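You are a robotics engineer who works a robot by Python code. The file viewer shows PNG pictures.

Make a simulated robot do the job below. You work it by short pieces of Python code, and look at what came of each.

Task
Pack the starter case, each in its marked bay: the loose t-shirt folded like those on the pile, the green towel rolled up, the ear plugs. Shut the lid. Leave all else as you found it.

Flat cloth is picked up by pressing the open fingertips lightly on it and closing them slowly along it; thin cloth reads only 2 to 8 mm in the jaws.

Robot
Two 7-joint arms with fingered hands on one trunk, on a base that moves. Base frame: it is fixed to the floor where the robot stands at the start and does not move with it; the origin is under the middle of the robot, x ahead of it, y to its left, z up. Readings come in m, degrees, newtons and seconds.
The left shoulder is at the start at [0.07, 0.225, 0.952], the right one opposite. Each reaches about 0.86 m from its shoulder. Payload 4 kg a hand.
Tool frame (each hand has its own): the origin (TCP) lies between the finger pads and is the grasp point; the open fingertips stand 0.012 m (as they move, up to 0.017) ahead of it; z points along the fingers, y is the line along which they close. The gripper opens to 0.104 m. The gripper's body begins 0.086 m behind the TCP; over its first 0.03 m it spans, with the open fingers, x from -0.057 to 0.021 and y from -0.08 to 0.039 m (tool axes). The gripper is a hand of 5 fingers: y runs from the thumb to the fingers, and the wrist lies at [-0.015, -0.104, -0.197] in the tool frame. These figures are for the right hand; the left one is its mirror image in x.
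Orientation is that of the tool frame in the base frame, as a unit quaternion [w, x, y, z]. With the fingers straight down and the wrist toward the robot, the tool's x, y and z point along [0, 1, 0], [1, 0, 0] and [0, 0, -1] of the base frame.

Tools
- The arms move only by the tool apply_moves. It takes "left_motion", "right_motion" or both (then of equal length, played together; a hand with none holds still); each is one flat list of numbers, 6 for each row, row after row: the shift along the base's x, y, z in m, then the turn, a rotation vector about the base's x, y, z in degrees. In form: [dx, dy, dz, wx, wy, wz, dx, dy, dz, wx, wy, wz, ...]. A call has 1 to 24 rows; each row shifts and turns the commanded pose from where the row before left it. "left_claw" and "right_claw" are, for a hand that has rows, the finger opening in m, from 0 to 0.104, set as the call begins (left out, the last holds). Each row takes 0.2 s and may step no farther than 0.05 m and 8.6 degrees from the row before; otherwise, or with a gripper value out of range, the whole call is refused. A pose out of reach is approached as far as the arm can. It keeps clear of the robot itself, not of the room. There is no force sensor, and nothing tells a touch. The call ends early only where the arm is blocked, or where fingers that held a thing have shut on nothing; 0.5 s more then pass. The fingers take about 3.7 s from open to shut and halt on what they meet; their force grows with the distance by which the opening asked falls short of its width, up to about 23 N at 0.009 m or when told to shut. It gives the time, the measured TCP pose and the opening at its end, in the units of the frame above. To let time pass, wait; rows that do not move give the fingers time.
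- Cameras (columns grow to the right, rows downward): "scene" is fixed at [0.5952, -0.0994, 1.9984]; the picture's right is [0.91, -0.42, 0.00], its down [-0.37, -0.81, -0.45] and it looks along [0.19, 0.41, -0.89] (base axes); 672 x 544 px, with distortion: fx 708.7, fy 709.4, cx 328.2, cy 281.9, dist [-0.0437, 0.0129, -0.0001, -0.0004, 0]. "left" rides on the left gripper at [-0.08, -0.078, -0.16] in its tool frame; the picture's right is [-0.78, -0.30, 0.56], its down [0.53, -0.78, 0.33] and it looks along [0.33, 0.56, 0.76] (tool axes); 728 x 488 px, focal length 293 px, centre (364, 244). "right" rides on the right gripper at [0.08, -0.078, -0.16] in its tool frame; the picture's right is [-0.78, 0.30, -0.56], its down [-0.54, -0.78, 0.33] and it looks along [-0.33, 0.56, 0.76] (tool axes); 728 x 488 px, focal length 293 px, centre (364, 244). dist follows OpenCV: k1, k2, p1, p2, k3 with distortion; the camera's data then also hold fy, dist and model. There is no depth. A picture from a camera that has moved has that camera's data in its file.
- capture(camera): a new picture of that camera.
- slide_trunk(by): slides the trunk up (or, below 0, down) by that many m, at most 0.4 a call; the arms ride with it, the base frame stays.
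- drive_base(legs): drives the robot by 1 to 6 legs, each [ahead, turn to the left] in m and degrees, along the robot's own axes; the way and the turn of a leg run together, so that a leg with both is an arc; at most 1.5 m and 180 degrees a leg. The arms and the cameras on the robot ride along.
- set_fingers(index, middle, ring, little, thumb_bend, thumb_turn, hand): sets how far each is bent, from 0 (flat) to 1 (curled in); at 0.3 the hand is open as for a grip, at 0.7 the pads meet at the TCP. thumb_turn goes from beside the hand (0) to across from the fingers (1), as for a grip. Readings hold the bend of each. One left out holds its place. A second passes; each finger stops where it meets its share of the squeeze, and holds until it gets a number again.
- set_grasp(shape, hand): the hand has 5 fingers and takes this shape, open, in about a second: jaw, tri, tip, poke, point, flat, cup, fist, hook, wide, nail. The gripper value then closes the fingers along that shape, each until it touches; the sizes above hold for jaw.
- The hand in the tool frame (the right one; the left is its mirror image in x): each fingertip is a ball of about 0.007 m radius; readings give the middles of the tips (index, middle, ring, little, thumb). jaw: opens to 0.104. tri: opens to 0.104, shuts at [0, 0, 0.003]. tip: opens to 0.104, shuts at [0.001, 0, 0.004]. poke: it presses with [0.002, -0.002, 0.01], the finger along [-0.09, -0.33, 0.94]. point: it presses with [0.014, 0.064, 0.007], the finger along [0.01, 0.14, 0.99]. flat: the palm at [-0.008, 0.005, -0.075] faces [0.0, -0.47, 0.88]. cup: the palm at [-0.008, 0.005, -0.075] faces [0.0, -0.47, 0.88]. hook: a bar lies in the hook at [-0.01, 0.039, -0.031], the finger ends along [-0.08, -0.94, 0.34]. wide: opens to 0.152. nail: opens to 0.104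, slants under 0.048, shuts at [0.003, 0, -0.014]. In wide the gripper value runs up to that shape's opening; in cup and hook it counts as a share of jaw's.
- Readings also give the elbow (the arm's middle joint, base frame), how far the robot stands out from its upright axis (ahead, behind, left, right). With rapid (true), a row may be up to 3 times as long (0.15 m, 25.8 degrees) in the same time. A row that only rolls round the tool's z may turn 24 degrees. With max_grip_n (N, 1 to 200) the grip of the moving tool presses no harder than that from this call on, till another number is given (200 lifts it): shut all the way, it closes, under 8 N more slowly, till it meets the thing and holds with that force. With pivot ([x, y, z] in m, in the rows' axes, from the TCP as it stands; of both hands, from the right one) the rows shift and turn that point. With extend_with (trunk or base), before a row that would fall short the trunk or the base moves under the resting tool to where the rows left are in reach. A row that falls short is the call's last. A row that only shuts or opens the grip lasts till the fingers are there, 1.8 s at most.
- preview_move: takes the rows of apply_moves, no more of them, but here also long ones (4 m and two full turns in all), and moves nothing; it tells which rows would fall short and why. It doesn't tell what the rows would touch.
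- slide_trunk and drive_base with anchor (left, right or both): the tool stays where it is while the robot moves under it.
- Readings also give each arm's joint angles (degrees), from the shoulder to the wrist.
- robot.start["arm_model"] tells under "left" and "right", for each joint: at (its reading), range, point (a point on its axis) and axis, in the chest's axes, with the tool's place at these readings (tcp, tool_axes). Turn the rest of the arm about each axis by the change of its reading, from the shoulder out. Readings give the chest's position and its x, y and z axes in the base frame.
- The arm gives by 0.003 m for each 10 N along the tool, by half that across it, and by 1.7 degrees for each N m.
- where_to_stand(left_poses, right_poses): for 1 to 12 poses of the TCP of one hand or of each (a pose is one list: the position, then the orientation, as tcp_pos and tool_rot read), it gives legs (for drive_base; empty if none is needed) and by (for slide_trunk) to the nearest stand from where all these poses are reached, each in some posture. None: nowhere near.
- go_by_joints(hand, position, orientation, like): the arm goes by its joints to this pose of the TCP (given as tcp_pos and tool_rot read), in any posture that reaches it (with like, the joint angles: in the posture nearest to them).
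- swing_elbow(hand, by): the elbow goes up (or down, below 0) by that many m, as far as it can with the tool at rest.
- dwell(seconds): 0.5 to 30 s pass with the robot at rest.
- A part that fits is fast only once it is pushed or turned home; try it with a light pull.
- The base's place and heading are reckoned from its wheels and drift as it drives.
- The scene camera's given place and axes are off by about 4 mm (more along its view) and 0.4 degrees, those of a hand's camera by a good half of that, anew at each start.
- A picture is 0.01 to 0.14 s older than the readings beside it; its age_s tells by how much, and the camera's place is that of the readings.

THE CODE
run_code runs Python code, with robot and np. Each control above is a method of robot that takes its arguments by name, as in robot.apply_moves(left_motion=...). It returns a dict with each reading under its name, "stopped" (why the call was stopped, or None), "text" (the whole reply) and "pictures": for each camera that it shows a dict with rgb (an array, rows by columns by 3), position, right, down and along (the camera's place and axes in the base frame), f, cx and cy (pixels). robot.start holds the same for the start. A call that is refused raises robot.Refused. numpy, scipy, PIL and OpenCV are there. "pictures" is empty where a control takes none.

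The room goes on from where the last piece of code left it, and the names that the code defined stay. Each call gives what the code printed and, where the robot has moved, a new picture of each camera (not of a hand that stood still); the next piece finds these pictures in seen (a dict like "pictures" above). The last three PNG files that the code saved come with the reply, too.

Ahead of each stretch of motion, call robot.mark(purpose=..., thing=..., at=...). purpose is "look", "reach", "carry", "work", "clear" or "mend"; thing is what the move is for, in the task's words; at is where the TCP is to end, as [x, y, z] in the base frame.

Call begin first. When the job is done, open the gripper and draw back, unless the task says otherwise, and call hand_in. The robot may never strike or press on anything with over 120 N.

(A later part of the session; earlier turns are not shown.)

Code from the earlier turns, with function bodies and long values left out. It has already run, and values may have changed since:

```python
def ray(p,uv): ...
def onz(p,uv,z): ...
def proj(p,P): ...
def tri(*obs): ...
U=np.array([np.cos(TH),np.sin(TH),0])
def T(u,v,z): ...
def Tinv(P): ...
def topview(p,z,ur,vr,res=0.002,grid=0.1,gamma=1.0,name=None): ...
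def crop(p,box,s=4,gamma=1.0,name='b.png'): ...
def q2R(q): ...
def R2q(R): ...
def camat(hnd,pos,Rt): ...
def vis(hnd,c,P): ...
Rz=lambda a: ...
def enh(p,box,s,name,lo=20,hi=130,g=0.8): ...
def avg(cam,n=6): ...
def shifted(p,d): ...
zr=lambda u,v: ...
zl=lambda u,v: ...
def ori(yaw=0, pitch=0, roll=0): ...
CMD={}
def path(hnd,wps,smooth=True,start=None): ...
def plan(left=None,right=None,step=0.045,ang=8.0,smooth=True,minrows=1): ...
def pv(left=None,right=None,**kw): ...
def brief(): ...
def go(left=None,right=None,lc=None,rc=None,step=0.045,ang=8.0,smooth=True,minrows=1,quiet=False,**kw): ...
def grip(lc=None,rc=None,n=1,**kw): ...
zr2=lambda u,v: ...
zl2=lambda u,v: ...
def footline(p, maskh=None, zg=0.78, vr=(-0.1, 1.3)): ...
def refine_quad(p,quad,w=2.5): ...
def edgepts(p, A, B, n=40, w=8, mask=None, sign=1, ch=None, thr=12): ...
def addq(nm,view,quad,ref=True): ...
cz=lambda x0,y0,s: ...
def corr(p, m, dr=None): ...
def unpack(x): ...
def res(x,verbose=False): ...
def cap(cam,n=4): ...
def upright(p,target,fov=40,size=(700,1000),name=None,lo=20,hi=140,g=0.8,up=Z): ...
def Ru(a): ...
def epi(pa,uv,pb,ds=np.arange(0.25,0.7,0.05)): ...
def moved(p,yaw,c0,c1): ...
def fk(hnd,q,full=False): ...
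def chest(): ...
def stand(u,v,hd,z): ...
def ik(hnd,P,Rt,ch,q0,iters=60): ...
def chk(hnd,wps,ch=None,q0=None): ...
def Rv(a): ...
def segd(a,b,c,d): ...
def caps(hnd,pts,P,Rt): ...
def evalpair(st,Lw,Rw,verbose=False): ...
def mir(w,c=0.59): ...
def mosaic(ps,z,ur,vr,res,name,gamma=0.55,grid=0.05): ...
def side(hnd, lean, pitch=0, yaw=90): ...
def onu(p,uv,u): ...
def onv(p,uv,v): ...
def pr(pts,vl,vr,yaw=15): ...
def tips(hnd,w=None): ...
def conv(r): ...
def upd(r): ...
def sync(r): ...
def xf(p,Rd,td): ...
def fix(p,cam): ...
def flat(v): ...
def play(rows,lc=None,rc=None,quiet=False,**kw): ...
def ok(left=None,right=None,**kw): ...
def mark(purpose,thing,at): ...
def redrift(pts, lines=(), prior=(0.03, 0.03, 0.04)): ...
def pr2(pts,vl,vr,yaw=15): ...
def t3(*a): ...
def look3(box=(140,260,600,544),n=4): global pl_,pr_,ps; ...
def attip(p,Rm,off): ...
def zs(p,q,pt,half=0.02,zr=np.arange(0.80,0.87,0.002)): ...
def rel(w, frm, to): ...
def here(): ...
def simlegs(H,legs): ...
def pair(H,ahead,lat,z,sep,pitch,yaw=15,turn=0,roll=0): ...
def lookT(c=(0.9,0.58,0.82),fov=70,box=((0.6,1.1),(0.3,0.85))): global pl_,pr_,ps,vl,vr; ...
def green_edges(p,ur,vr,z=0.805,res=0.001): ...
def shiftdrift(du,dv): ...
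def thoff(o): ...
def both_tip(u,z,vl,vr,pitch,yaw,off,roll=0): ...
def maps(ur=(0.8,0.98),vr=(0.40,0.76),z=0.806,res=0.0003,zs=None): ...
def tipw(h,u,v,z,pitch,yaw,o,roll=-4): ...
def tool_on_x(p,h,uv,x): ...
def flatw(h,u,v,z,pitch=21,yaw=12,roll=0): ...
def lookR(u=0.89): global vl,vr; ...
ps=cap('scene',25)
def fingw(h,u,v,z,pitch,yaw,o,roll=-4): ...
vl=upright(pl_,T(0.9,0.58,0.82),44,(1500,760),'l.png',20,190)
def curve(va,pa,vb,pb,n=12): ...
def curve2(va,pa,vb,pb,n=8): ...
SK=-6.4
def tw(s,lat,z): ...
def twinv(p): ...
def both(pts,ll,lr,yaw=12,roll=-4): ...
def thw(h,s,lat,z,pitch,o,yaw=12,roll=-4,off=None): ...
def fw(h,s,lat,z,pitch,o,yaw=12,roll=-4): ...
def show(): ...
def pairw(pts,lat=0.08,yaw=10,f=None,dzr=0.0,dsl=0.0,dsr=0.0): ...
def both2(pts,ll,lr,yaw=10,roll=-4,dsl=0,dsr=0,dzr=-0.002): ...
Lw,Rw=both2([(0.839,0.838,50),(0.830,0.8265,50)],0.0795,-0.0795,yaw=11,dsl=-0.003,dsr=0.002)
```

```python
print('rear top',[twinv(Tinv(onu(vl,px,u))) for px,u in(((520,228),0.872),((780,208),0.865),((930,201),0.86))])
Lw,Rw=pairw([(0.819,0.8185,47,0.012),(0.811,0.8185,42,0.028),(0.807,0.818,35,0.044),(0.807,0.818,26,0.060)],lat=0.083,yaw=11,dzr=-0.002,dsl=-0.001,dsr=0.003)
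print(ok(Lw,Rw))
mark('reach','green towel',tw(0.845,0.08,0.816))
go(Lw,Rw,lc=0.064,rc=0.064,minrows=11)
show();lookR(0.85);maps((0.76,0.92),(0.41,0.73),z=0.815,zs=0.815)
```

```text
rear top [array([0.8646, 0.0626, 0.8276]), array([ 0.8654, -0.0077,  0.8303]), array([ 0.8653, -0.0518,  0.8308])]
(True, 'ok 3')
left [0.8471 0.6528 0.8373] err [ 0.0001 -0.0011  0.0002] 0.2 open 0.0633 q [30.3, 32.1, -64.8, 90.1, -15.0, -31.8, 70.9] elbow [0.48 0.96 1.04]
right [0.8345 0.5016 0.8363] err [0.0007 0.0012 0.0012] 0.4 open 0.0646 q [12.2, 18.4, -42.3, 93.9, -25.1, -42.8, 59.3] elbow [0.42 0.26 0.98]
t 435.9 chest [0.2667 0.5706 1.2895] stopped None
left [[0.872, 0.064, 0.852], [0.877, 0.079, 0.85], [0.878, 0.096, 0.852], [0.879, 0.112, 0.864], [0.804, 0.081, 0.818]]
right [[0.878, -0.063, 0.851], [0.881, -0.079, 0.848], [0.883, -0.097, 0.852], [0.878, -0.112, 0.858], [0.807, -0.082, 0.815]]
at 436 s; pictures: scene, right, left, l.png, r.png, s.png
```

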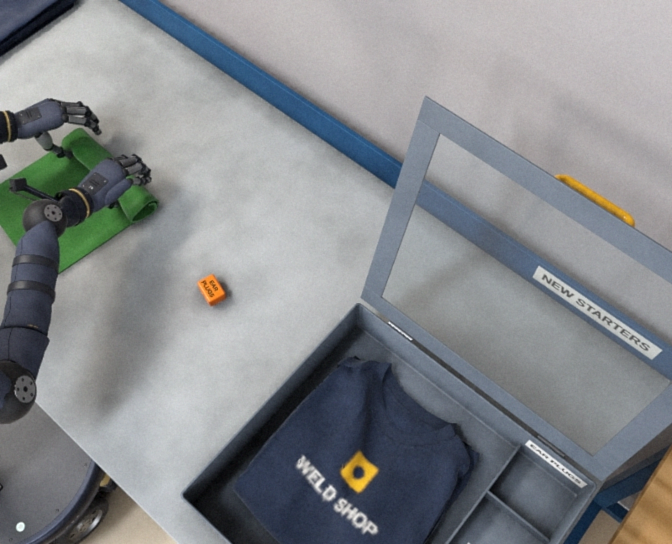

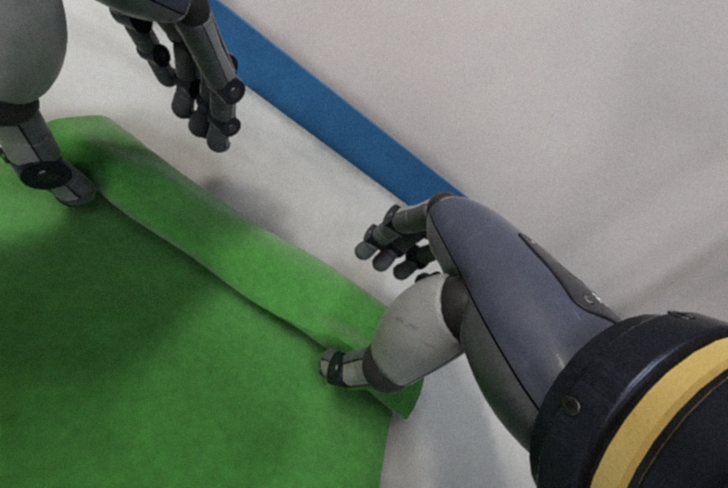

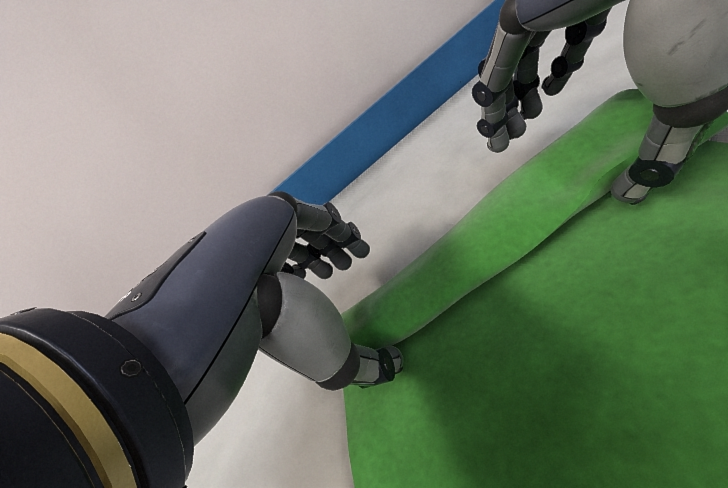

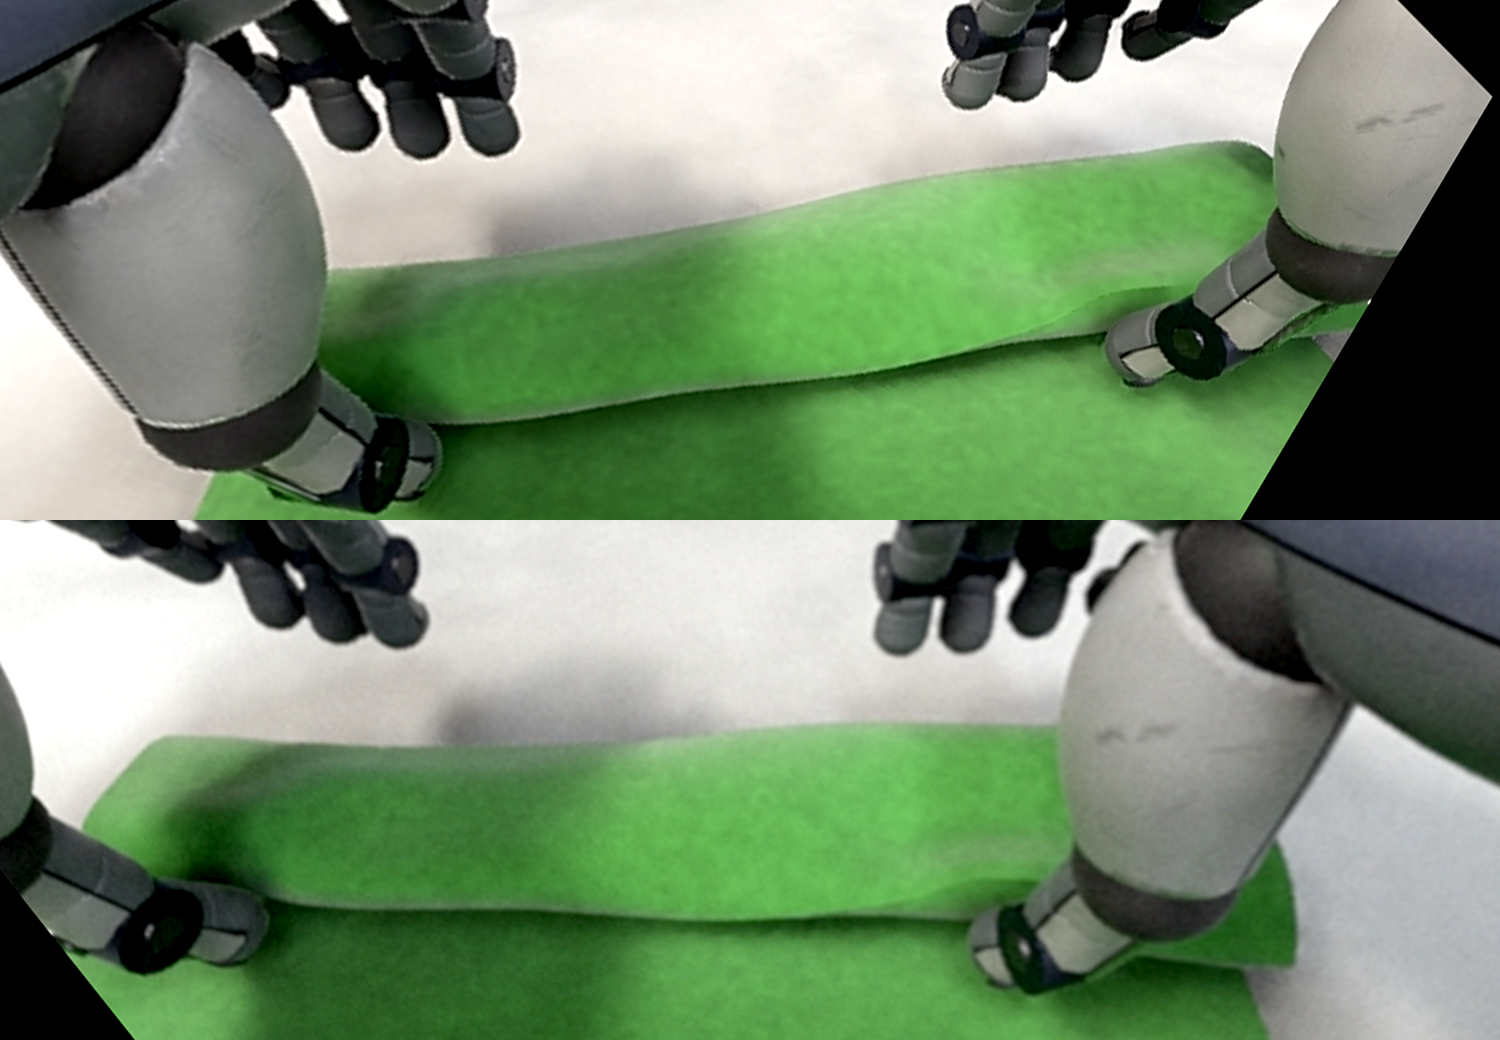

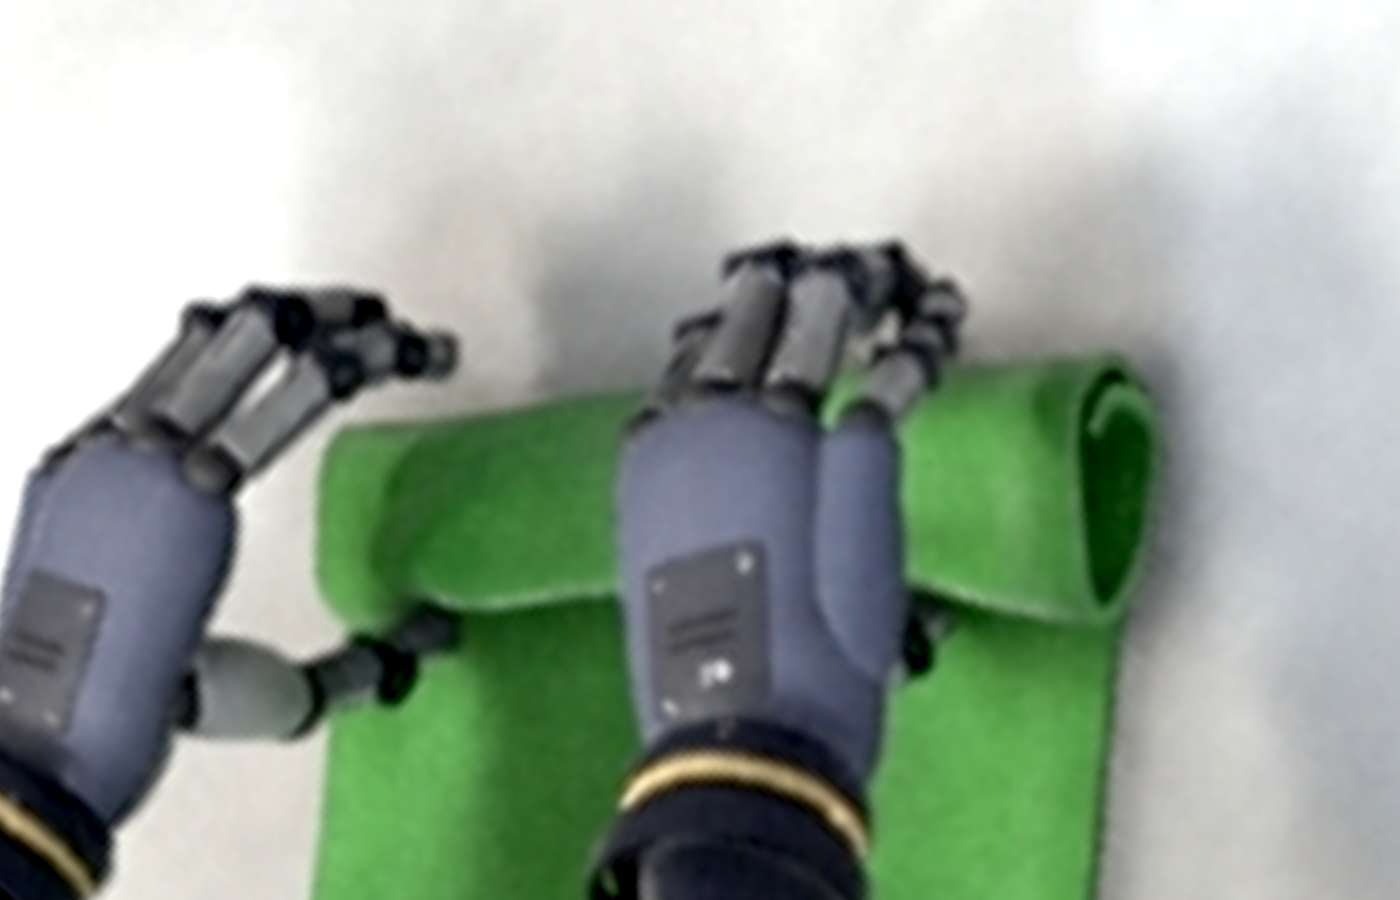

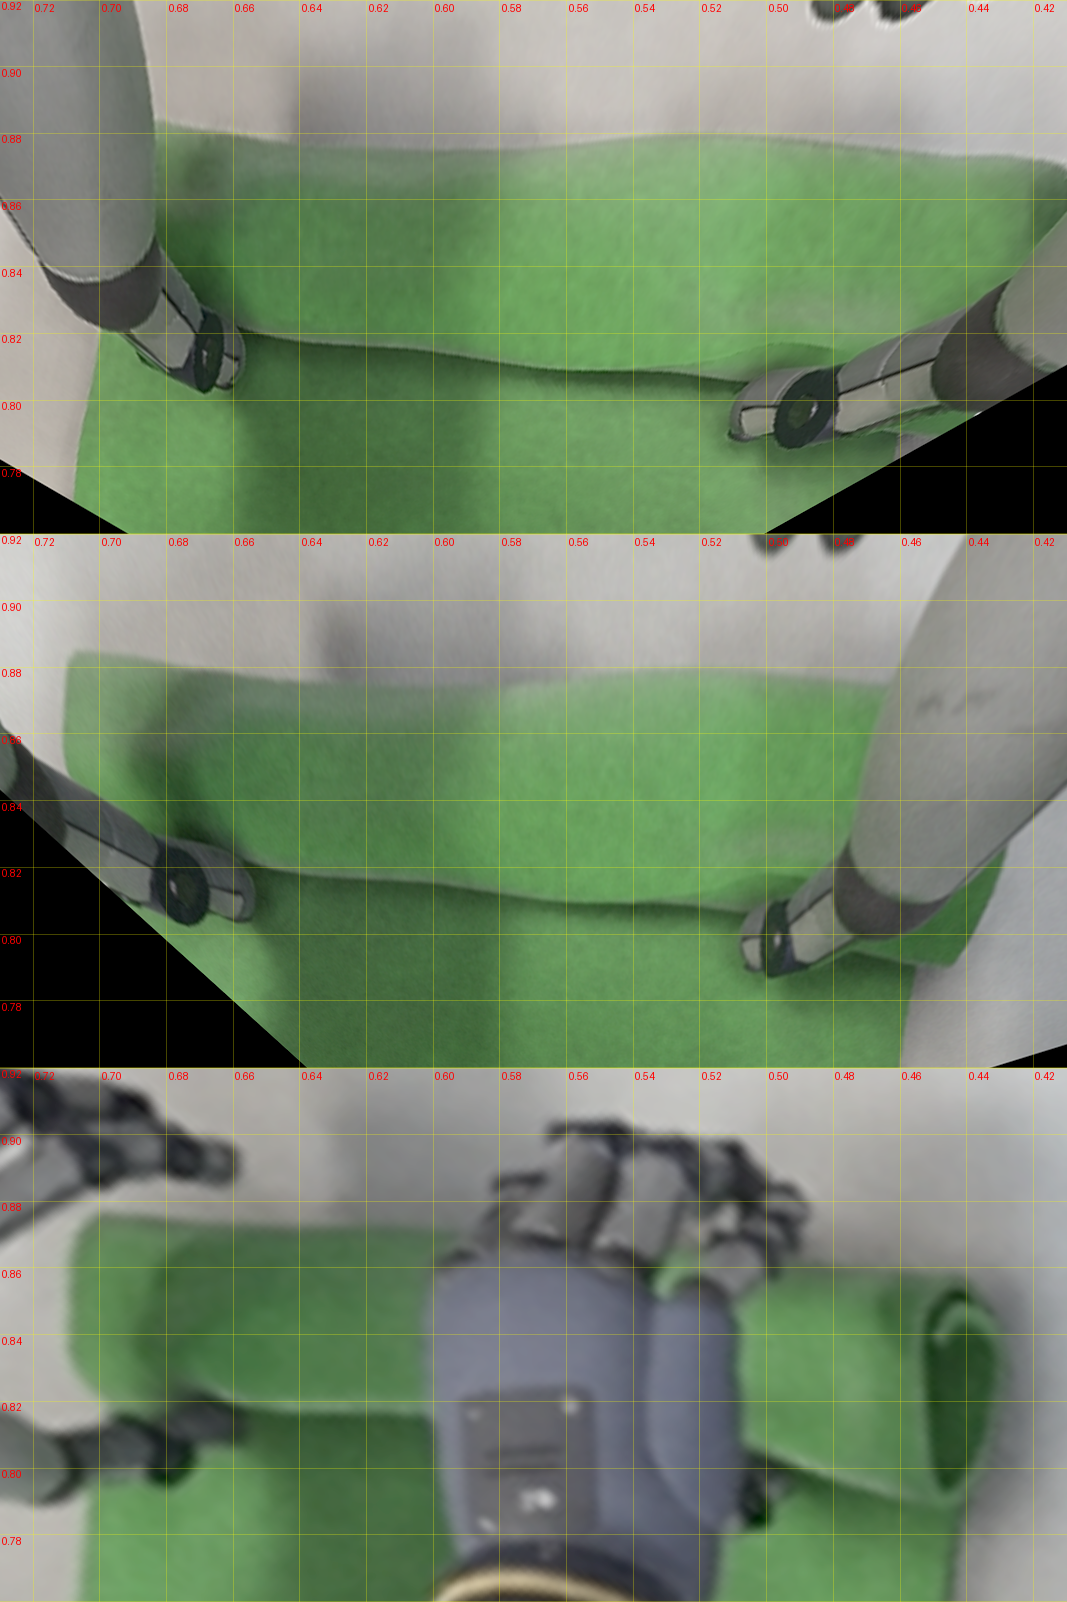

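```python
kw=dict(lat=0.084,yaw=11,dzr=-0.002,dsl=-0.001,dsr=0.003)
Lw,Rw=pairw([(0.805,0.8175,10,0.064),(0.804,0.817,-4.5,0.064)],**kw)
print(ok(Lw,Rw))
go(Lw,Rw,quiet=True);show()
mark('work','green towel',tw(0.75,0.08,0.835))
Lw,Rw=pairw([(0.804,0.8168,-3,0.052),(0.803,0.8165,5,0.041),(0.799,0.8165,18,0.04),(0.793,0.8165,30,0.04)],**kw)
print(ok(Lw,Rw))
go(Lw,Rw,lc=0.04,rc=0.04,step=0.004,ang=6)
show();lookR(0.83)
```

```text
(True, 'ok 4')
left [[0.88, 0.063, 0.811], [0.883, 0.079, 0.809], [0.886, 0.095, 0.811], [0.892, 0.11, 0.822], [0.804, 0.082, 0.817]]
right [[0.885, -0.064, 0.81], [0.886, -0.08, 0.808], [0.892, -0.097, 0.812], [0.889, -0.11, 0.822], [0.808, -0.083, 0.817]]
(True, 'ok 5')
left [0.8233 0.6585 0.8332] err [-0.0004 -0.001   0.0004] 0.2 open 0.0196 q [24.8, 34.0, -63.5, 93.3, -28.2, -30.8, 79.9] elbow [0.46 0.97 1.04]
right [0.8107 0.5008 0.8329] err [0.0009 0.0007 0.0021] 0.2 open 0.0198 q [6.5, 18.9, -41.6, 96.3, -35.6, -39.3, 65.4] elbow [0.39 0.25 0.98]
t 440.7 chest [0.2665 0.5706 1.2898] stopped None
left [[0.829, 0.069, 0.839], [0.835, 0.086, 0.838], [0.831, 0.104, 0.838], [0.831, 0.12, 0.848], [0.8, 0.081, 0.822]]
right [[0.835, -0.069, 0.839], [0.837, -0.087, 0.837], [0.835, -0.105, 0.837], [0.836, -0.12, 0.848], [0.805, -0.082, 0.822]]
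at 441 s; pictures: scene, right, left, s.png, l.png, r.png
```

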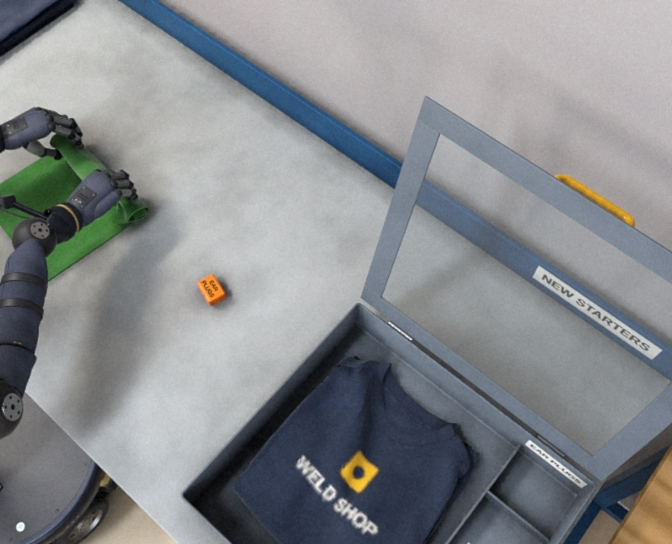

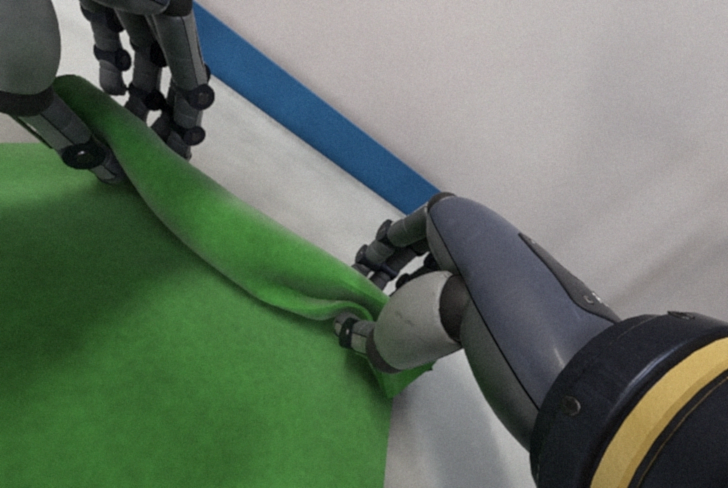

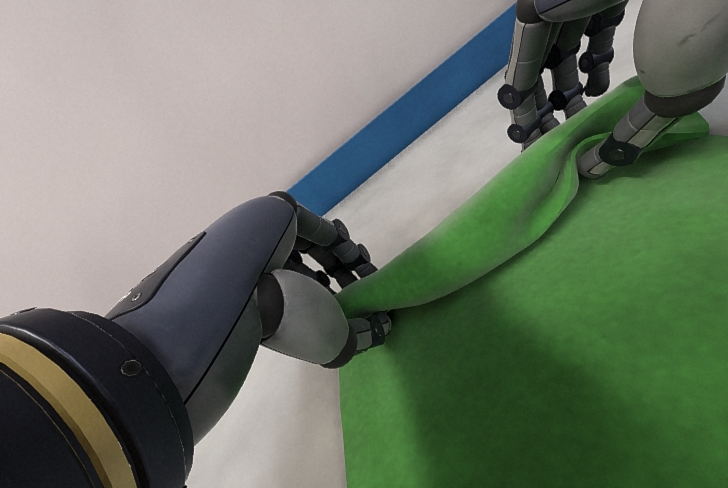

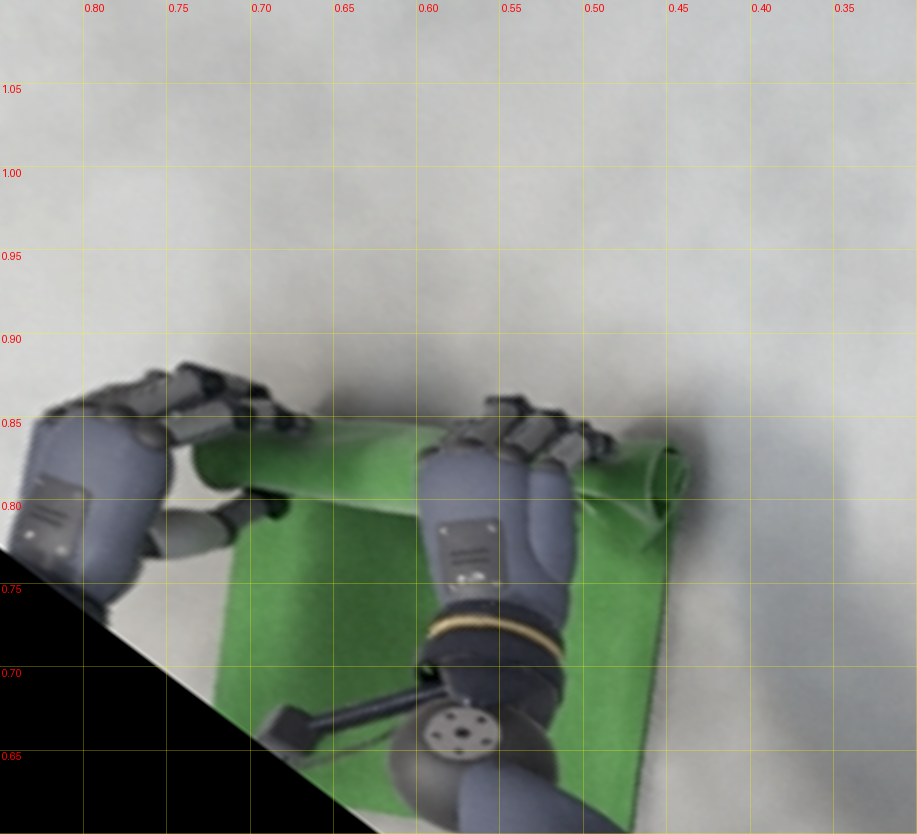

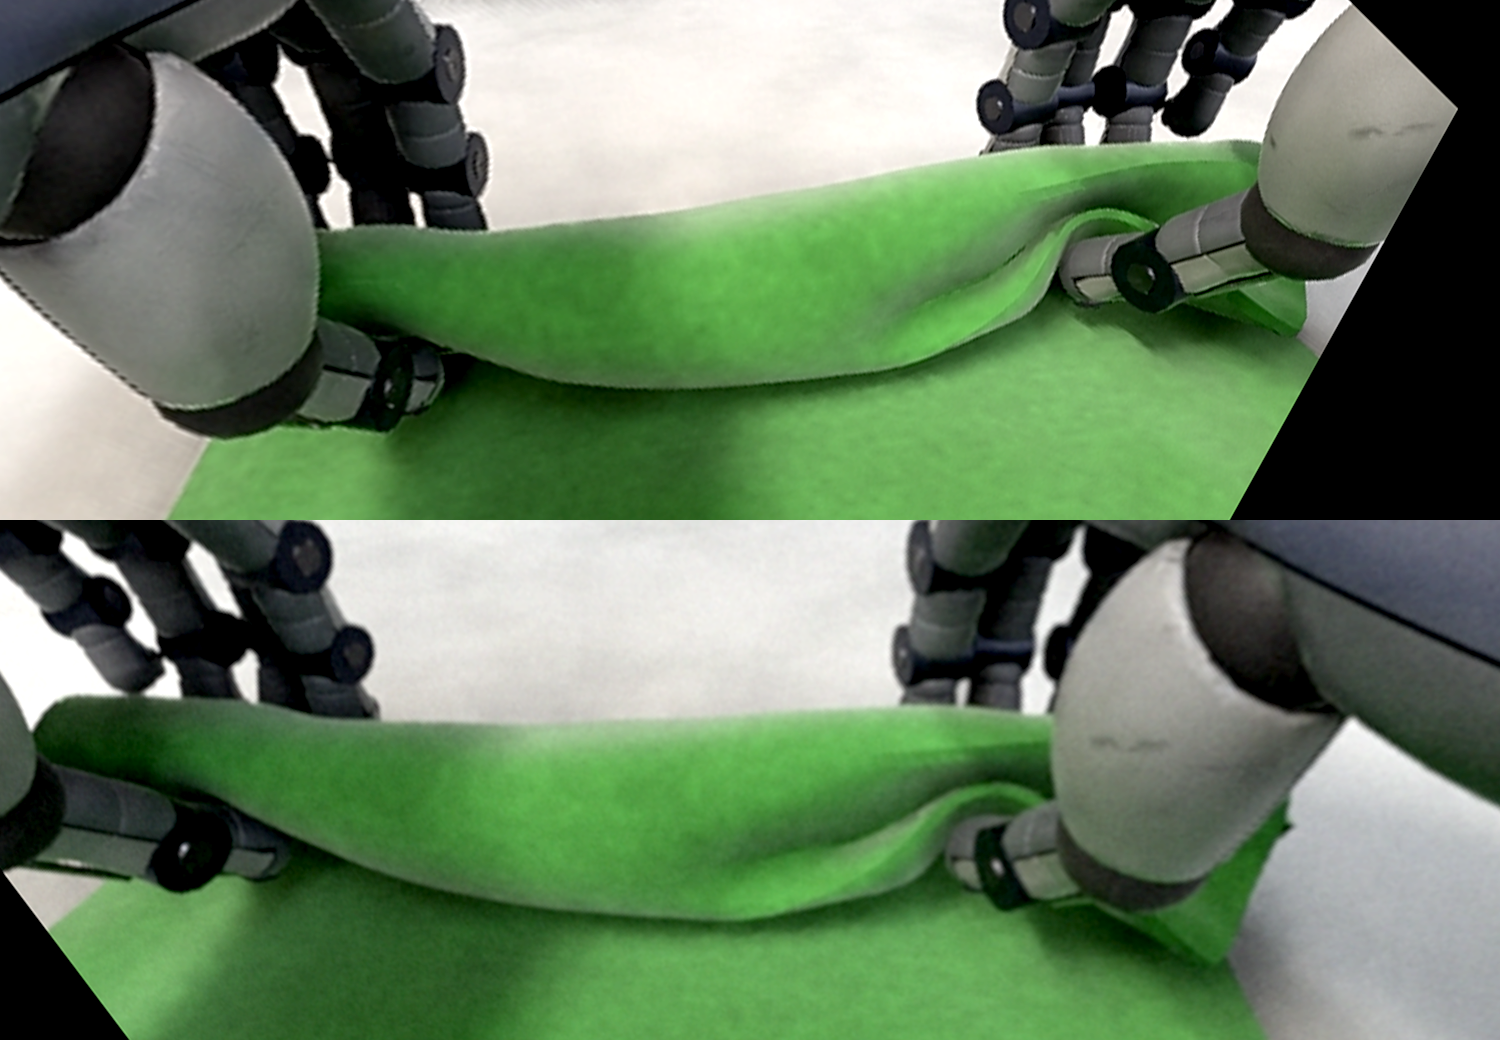

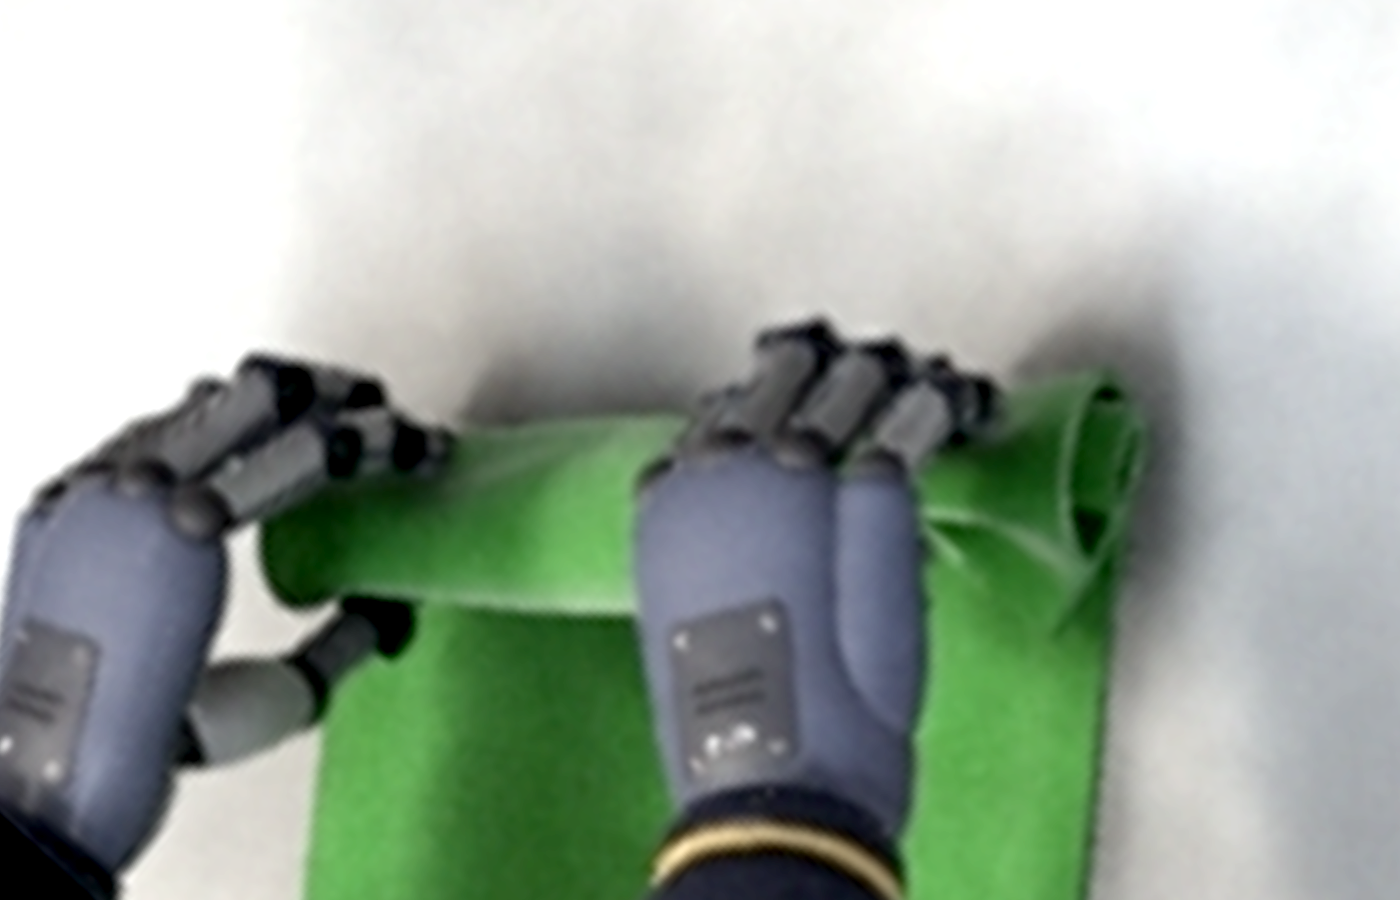

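```python
Lw,Rw=both2([(0.806,0.834,40),(0.797,0.8335,50)],0.0795,-0.0795,yaw=11,dsl=-0.002,dsr=0.003)
print(ok(Lw,Rw))
go(Lw,Rw,step=0.008,quiet=True);show()
kf=dict(lat=0.080,yaw=11,dzr=-0.002,dsl=-0.002,dsr=0.003,f=fw)
Lw,Rw=pairw([(0.806,0.8475,43,0.031),(0.801,0.8485,34,0.042),(0.795,0.8495,28,0.053),(0.788,0.850,24,0.064)],**kf)
print(ok(Lw,Rw))
go(Lw,Rw,lc=0.066,rc=0.066,minrows=8)
show();lookR(0.79)
```

```text
(True, 'ok 3')
left [[0.804, 0.071, 0.842], [0.81, 0.087, 0.842], [0.809, 0.104, 0.839], [0.804, 0.122, 0.847], [0.787, 0.08, 0.82]]
right [[0.814, -0.07, 0.845], [0.817, -0.087, 0.843], [0.815, -0.105, 0.841], [0.812, -0.121, 0.85], [0.792, -0.08, 0.818]]
(True, 'ok 4')
left [0.7592 0.672  0.8379] err [-0.0005 -0.0002 -0.    ] 0.2 open 0.0667 q [17.0, 39.4, -59.8, 106.2, -19.2, -37.8, 69.1] elbow [0.42 0.99 1.04]
right [0.7465 0.5022 0.8379] err [0.0008 0.0004 0.002 ] 0.3 open 0.069 q [-2.0, 19.6, -39.8, 107.9, -30.4, -46.7, 56.4] elbow [0.35 0.25 0.97]
t 444.3 chest [0.2663 0.5707 1.2899] stopped None
left [[0.785, 0.072, 0.851], [0.787, 0.088, 0.85], [0.792, 0.104, 0.853], [0.791, 0.121, 0.864], [0.713, 0.093, 0.818]]
right [[0.791, -0.071, 0.851], [0.795, -0.088, 0.85], [0.798, -0.106, 0.853], [0.798, -0.122, 0.863], [0.719, -0.091, 0.818]]
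at 444 s; pictures: scene, right, left, s.png, l.png, r.png
```

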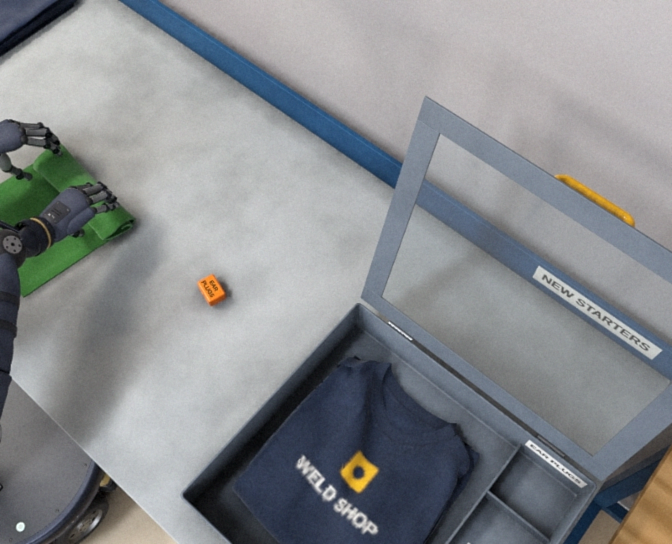

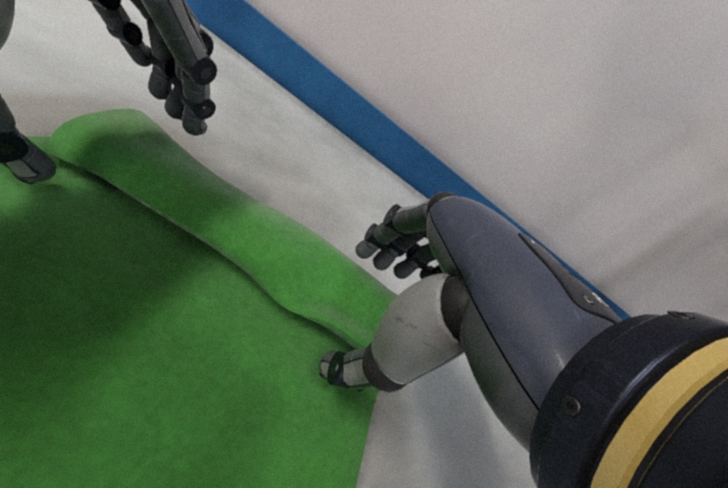

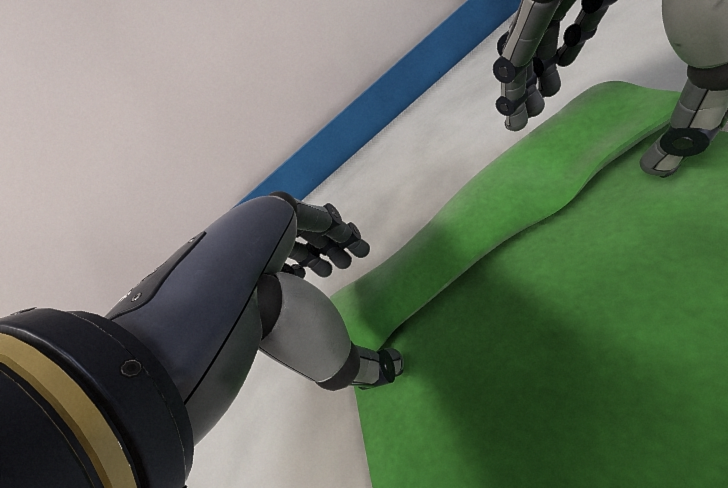

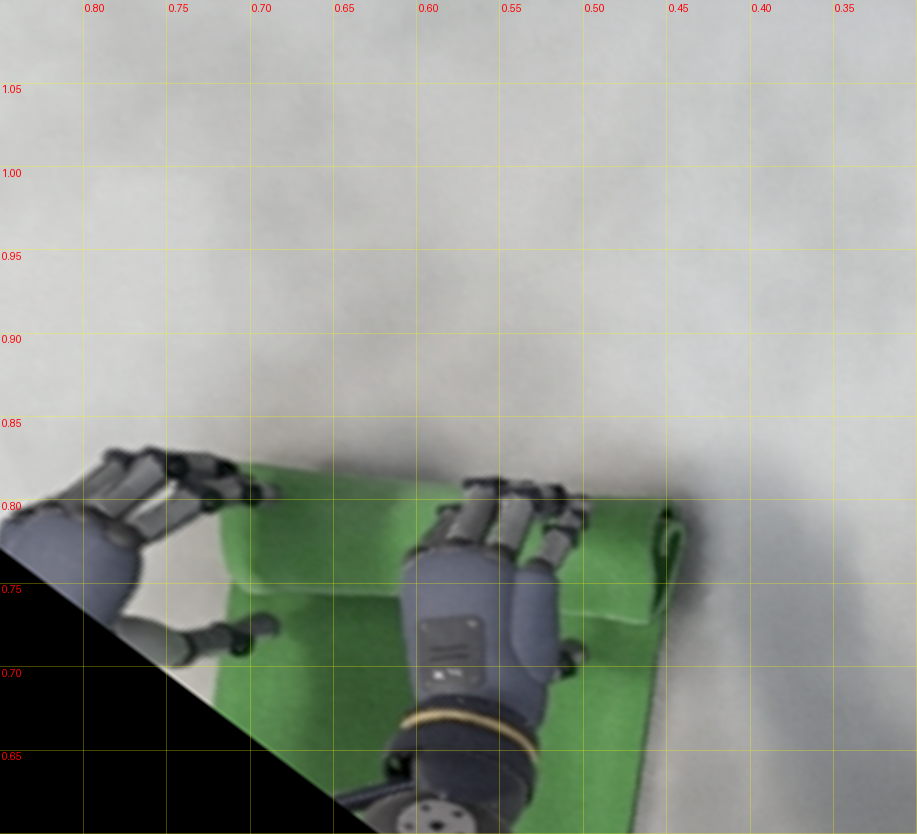

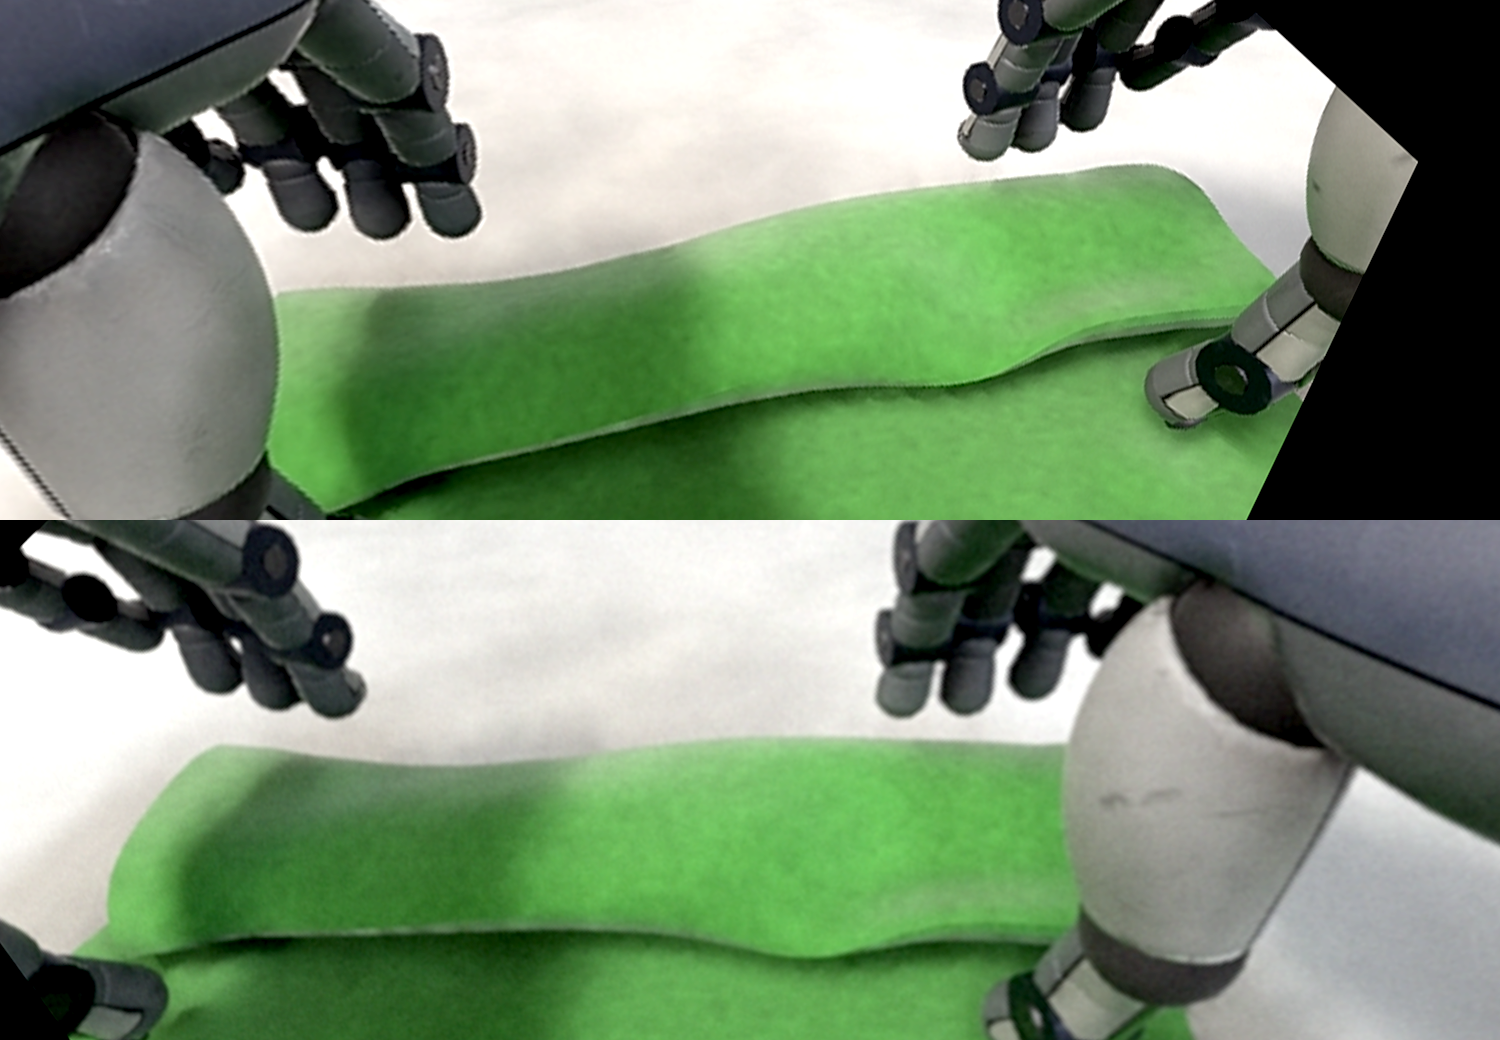

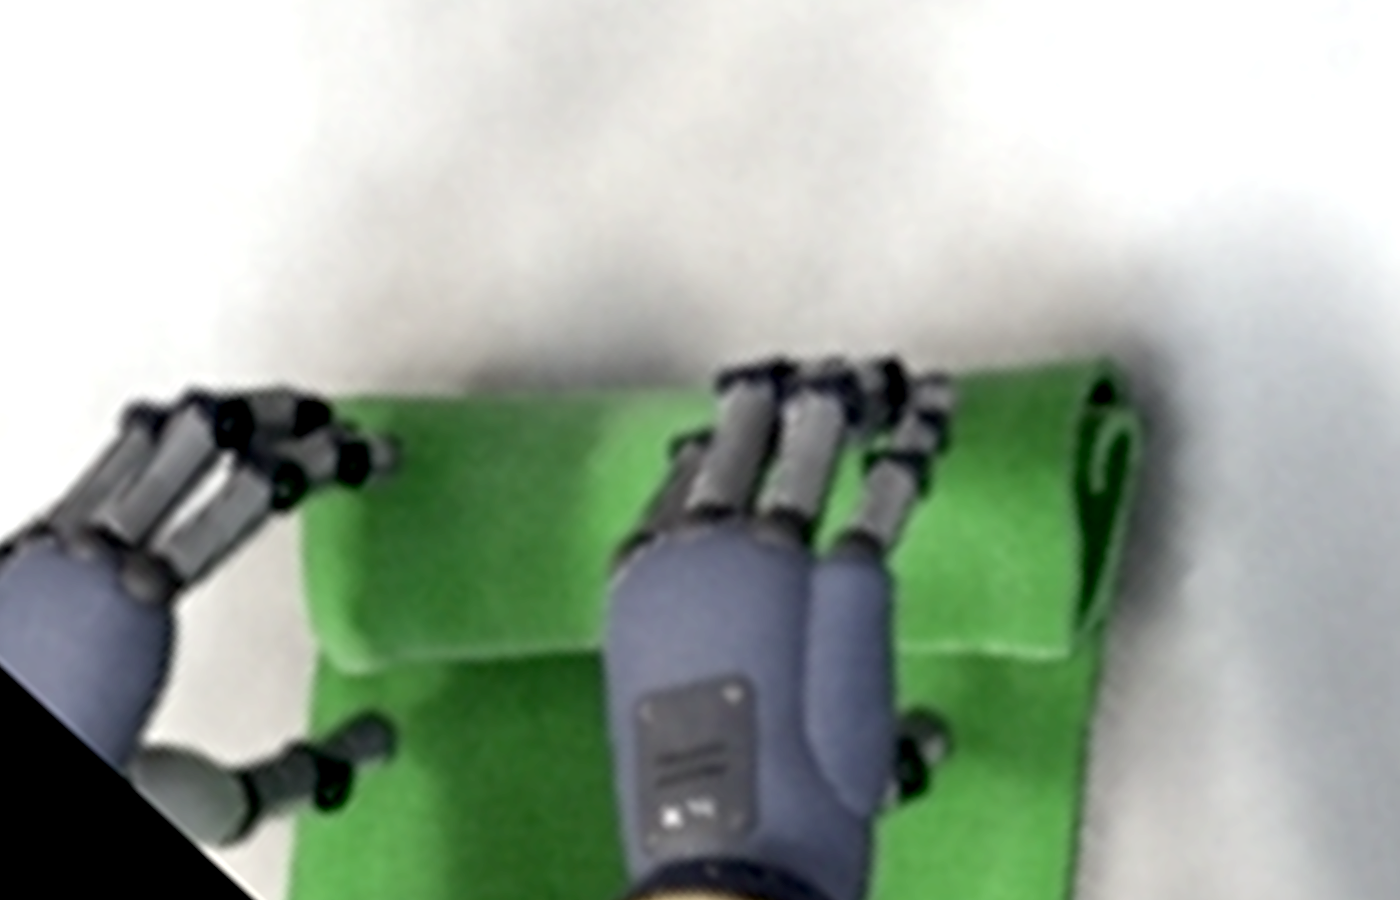

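```python
topview(ps,0.805,(0.45,0.9),(0.35,0.8),0.0005,0.05,0.8,'s.png');
upright(ps,T(0.77,0.455,0.82),3,(1000,1000),'r.png',20,170,up=U);
```

```text
at 444 s; pictures: s.png, r.png
```

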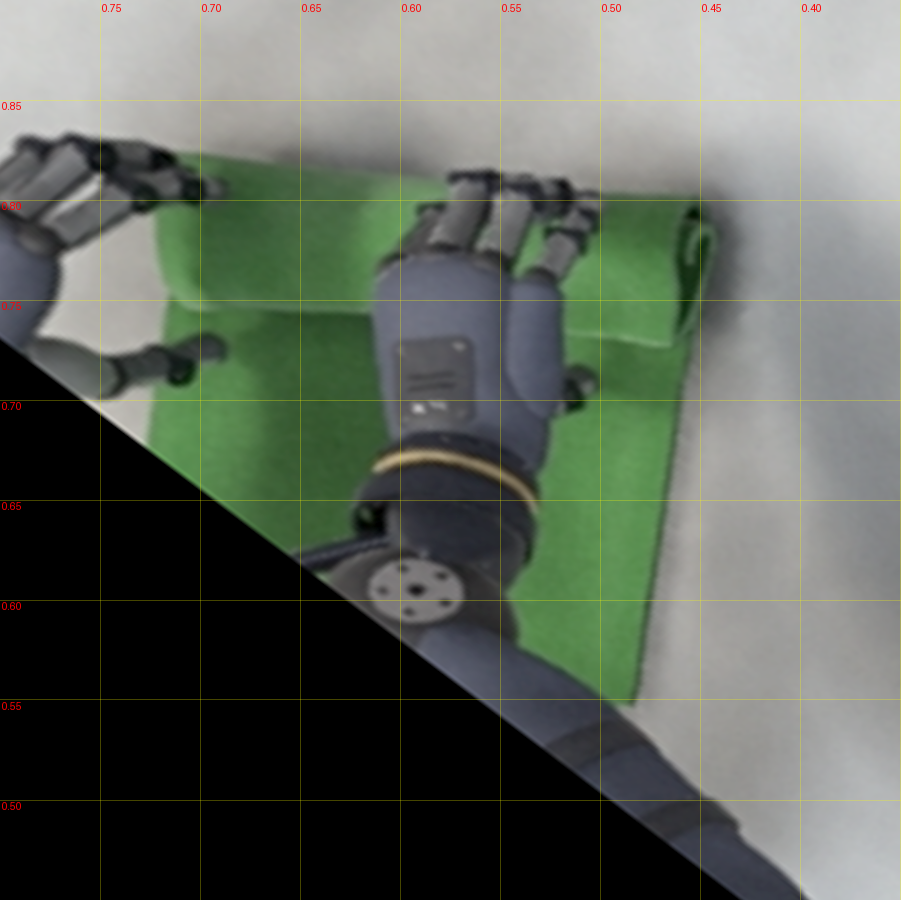

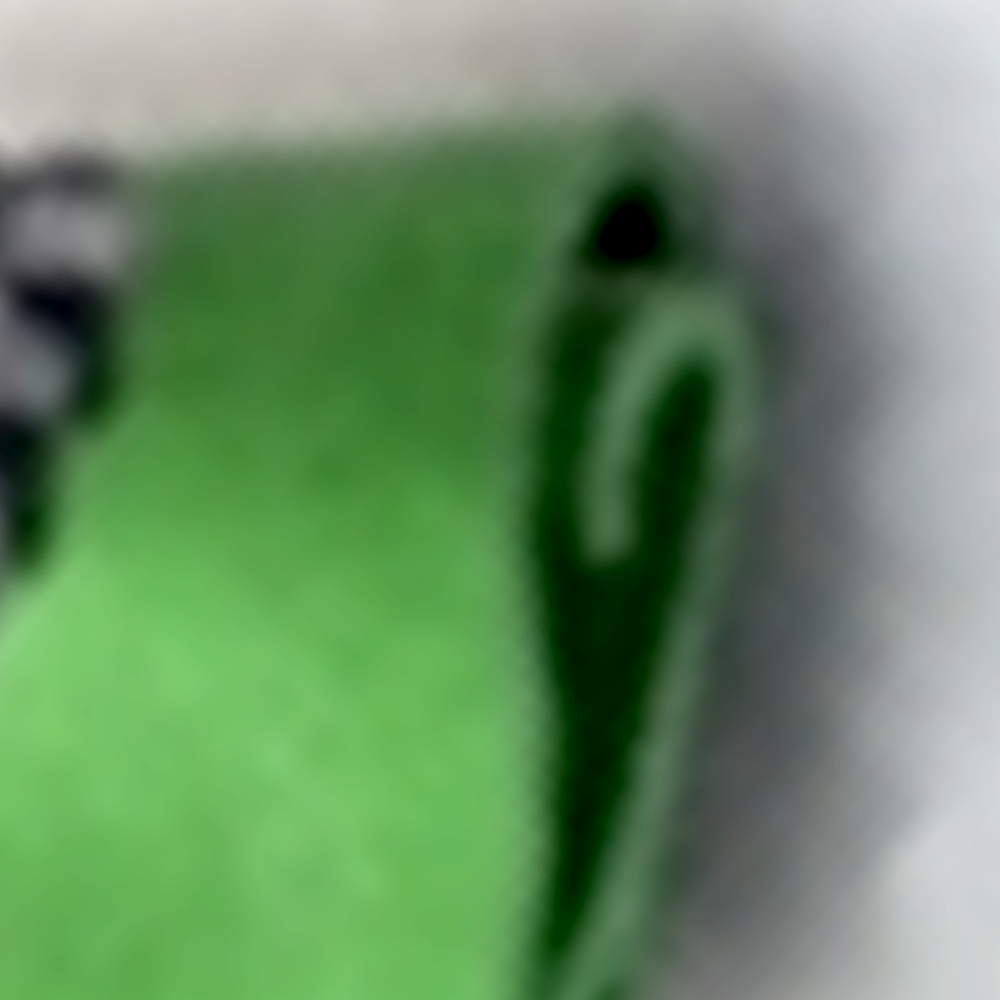

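```python
kw=dict(lat=0.084,yaw=11,dzr=-0.002,dsl=-0.001,dsr=0.003)
Lw,Rw=pairw([(0.722,0.838,15,0.055),(0.75,0.853,2,0.042),(0.778,0.853,-11,0.032)],**kw)
print(ok(Lw,Rw))
mark('reach','green towel',tw(0.80,0.08,0.816))
go(Lw,Rw,lc=0.032,rc=0.032,step=0.015,minrows=7)
show();lookR(0.78);maps((0.70,0.86),(0.42,0.74),z=0.818,zs=0.818)
```

```text
(True, 'ok 5')
left [0.81   0.66   0.8514] err [-0.     -0.0007 -0.0001] 0.5 open 0.0317 q [48.0, 28.7, -69.4, 87.8, 41.1, -63.9, 40.4] elbow [0.56 0.94 1.09]
right [0.7978 0.5026 0.8509] err [0.0016 0.0007 0.0014] 0.2 open 0.032 q [24.5, 12.6, -35.9, 92.5, 13.6, -81.4, 34.3] elbow [0.49 0.29 1.  ]
t 446.2 chest [0.2671 0.5705 1.2895] stopped None
left [[0.821, 0.069, 0.844], [0.823, 0.086, 0.842], [0.828, 0.101, 0.844], [0.836, 0.117, 0.855], [0.777, 0.083, 0.853]]
right [[0.827, -0.069, 0.843], [0.829, -0.086, 0.843], [0.834, -0.102, 0.844], [0.839, -0.116, 0.854], [0.783, -0.083, 0.852]]
at 446 s; pictures: scene, right, left, l.png, r.png, s.png
```

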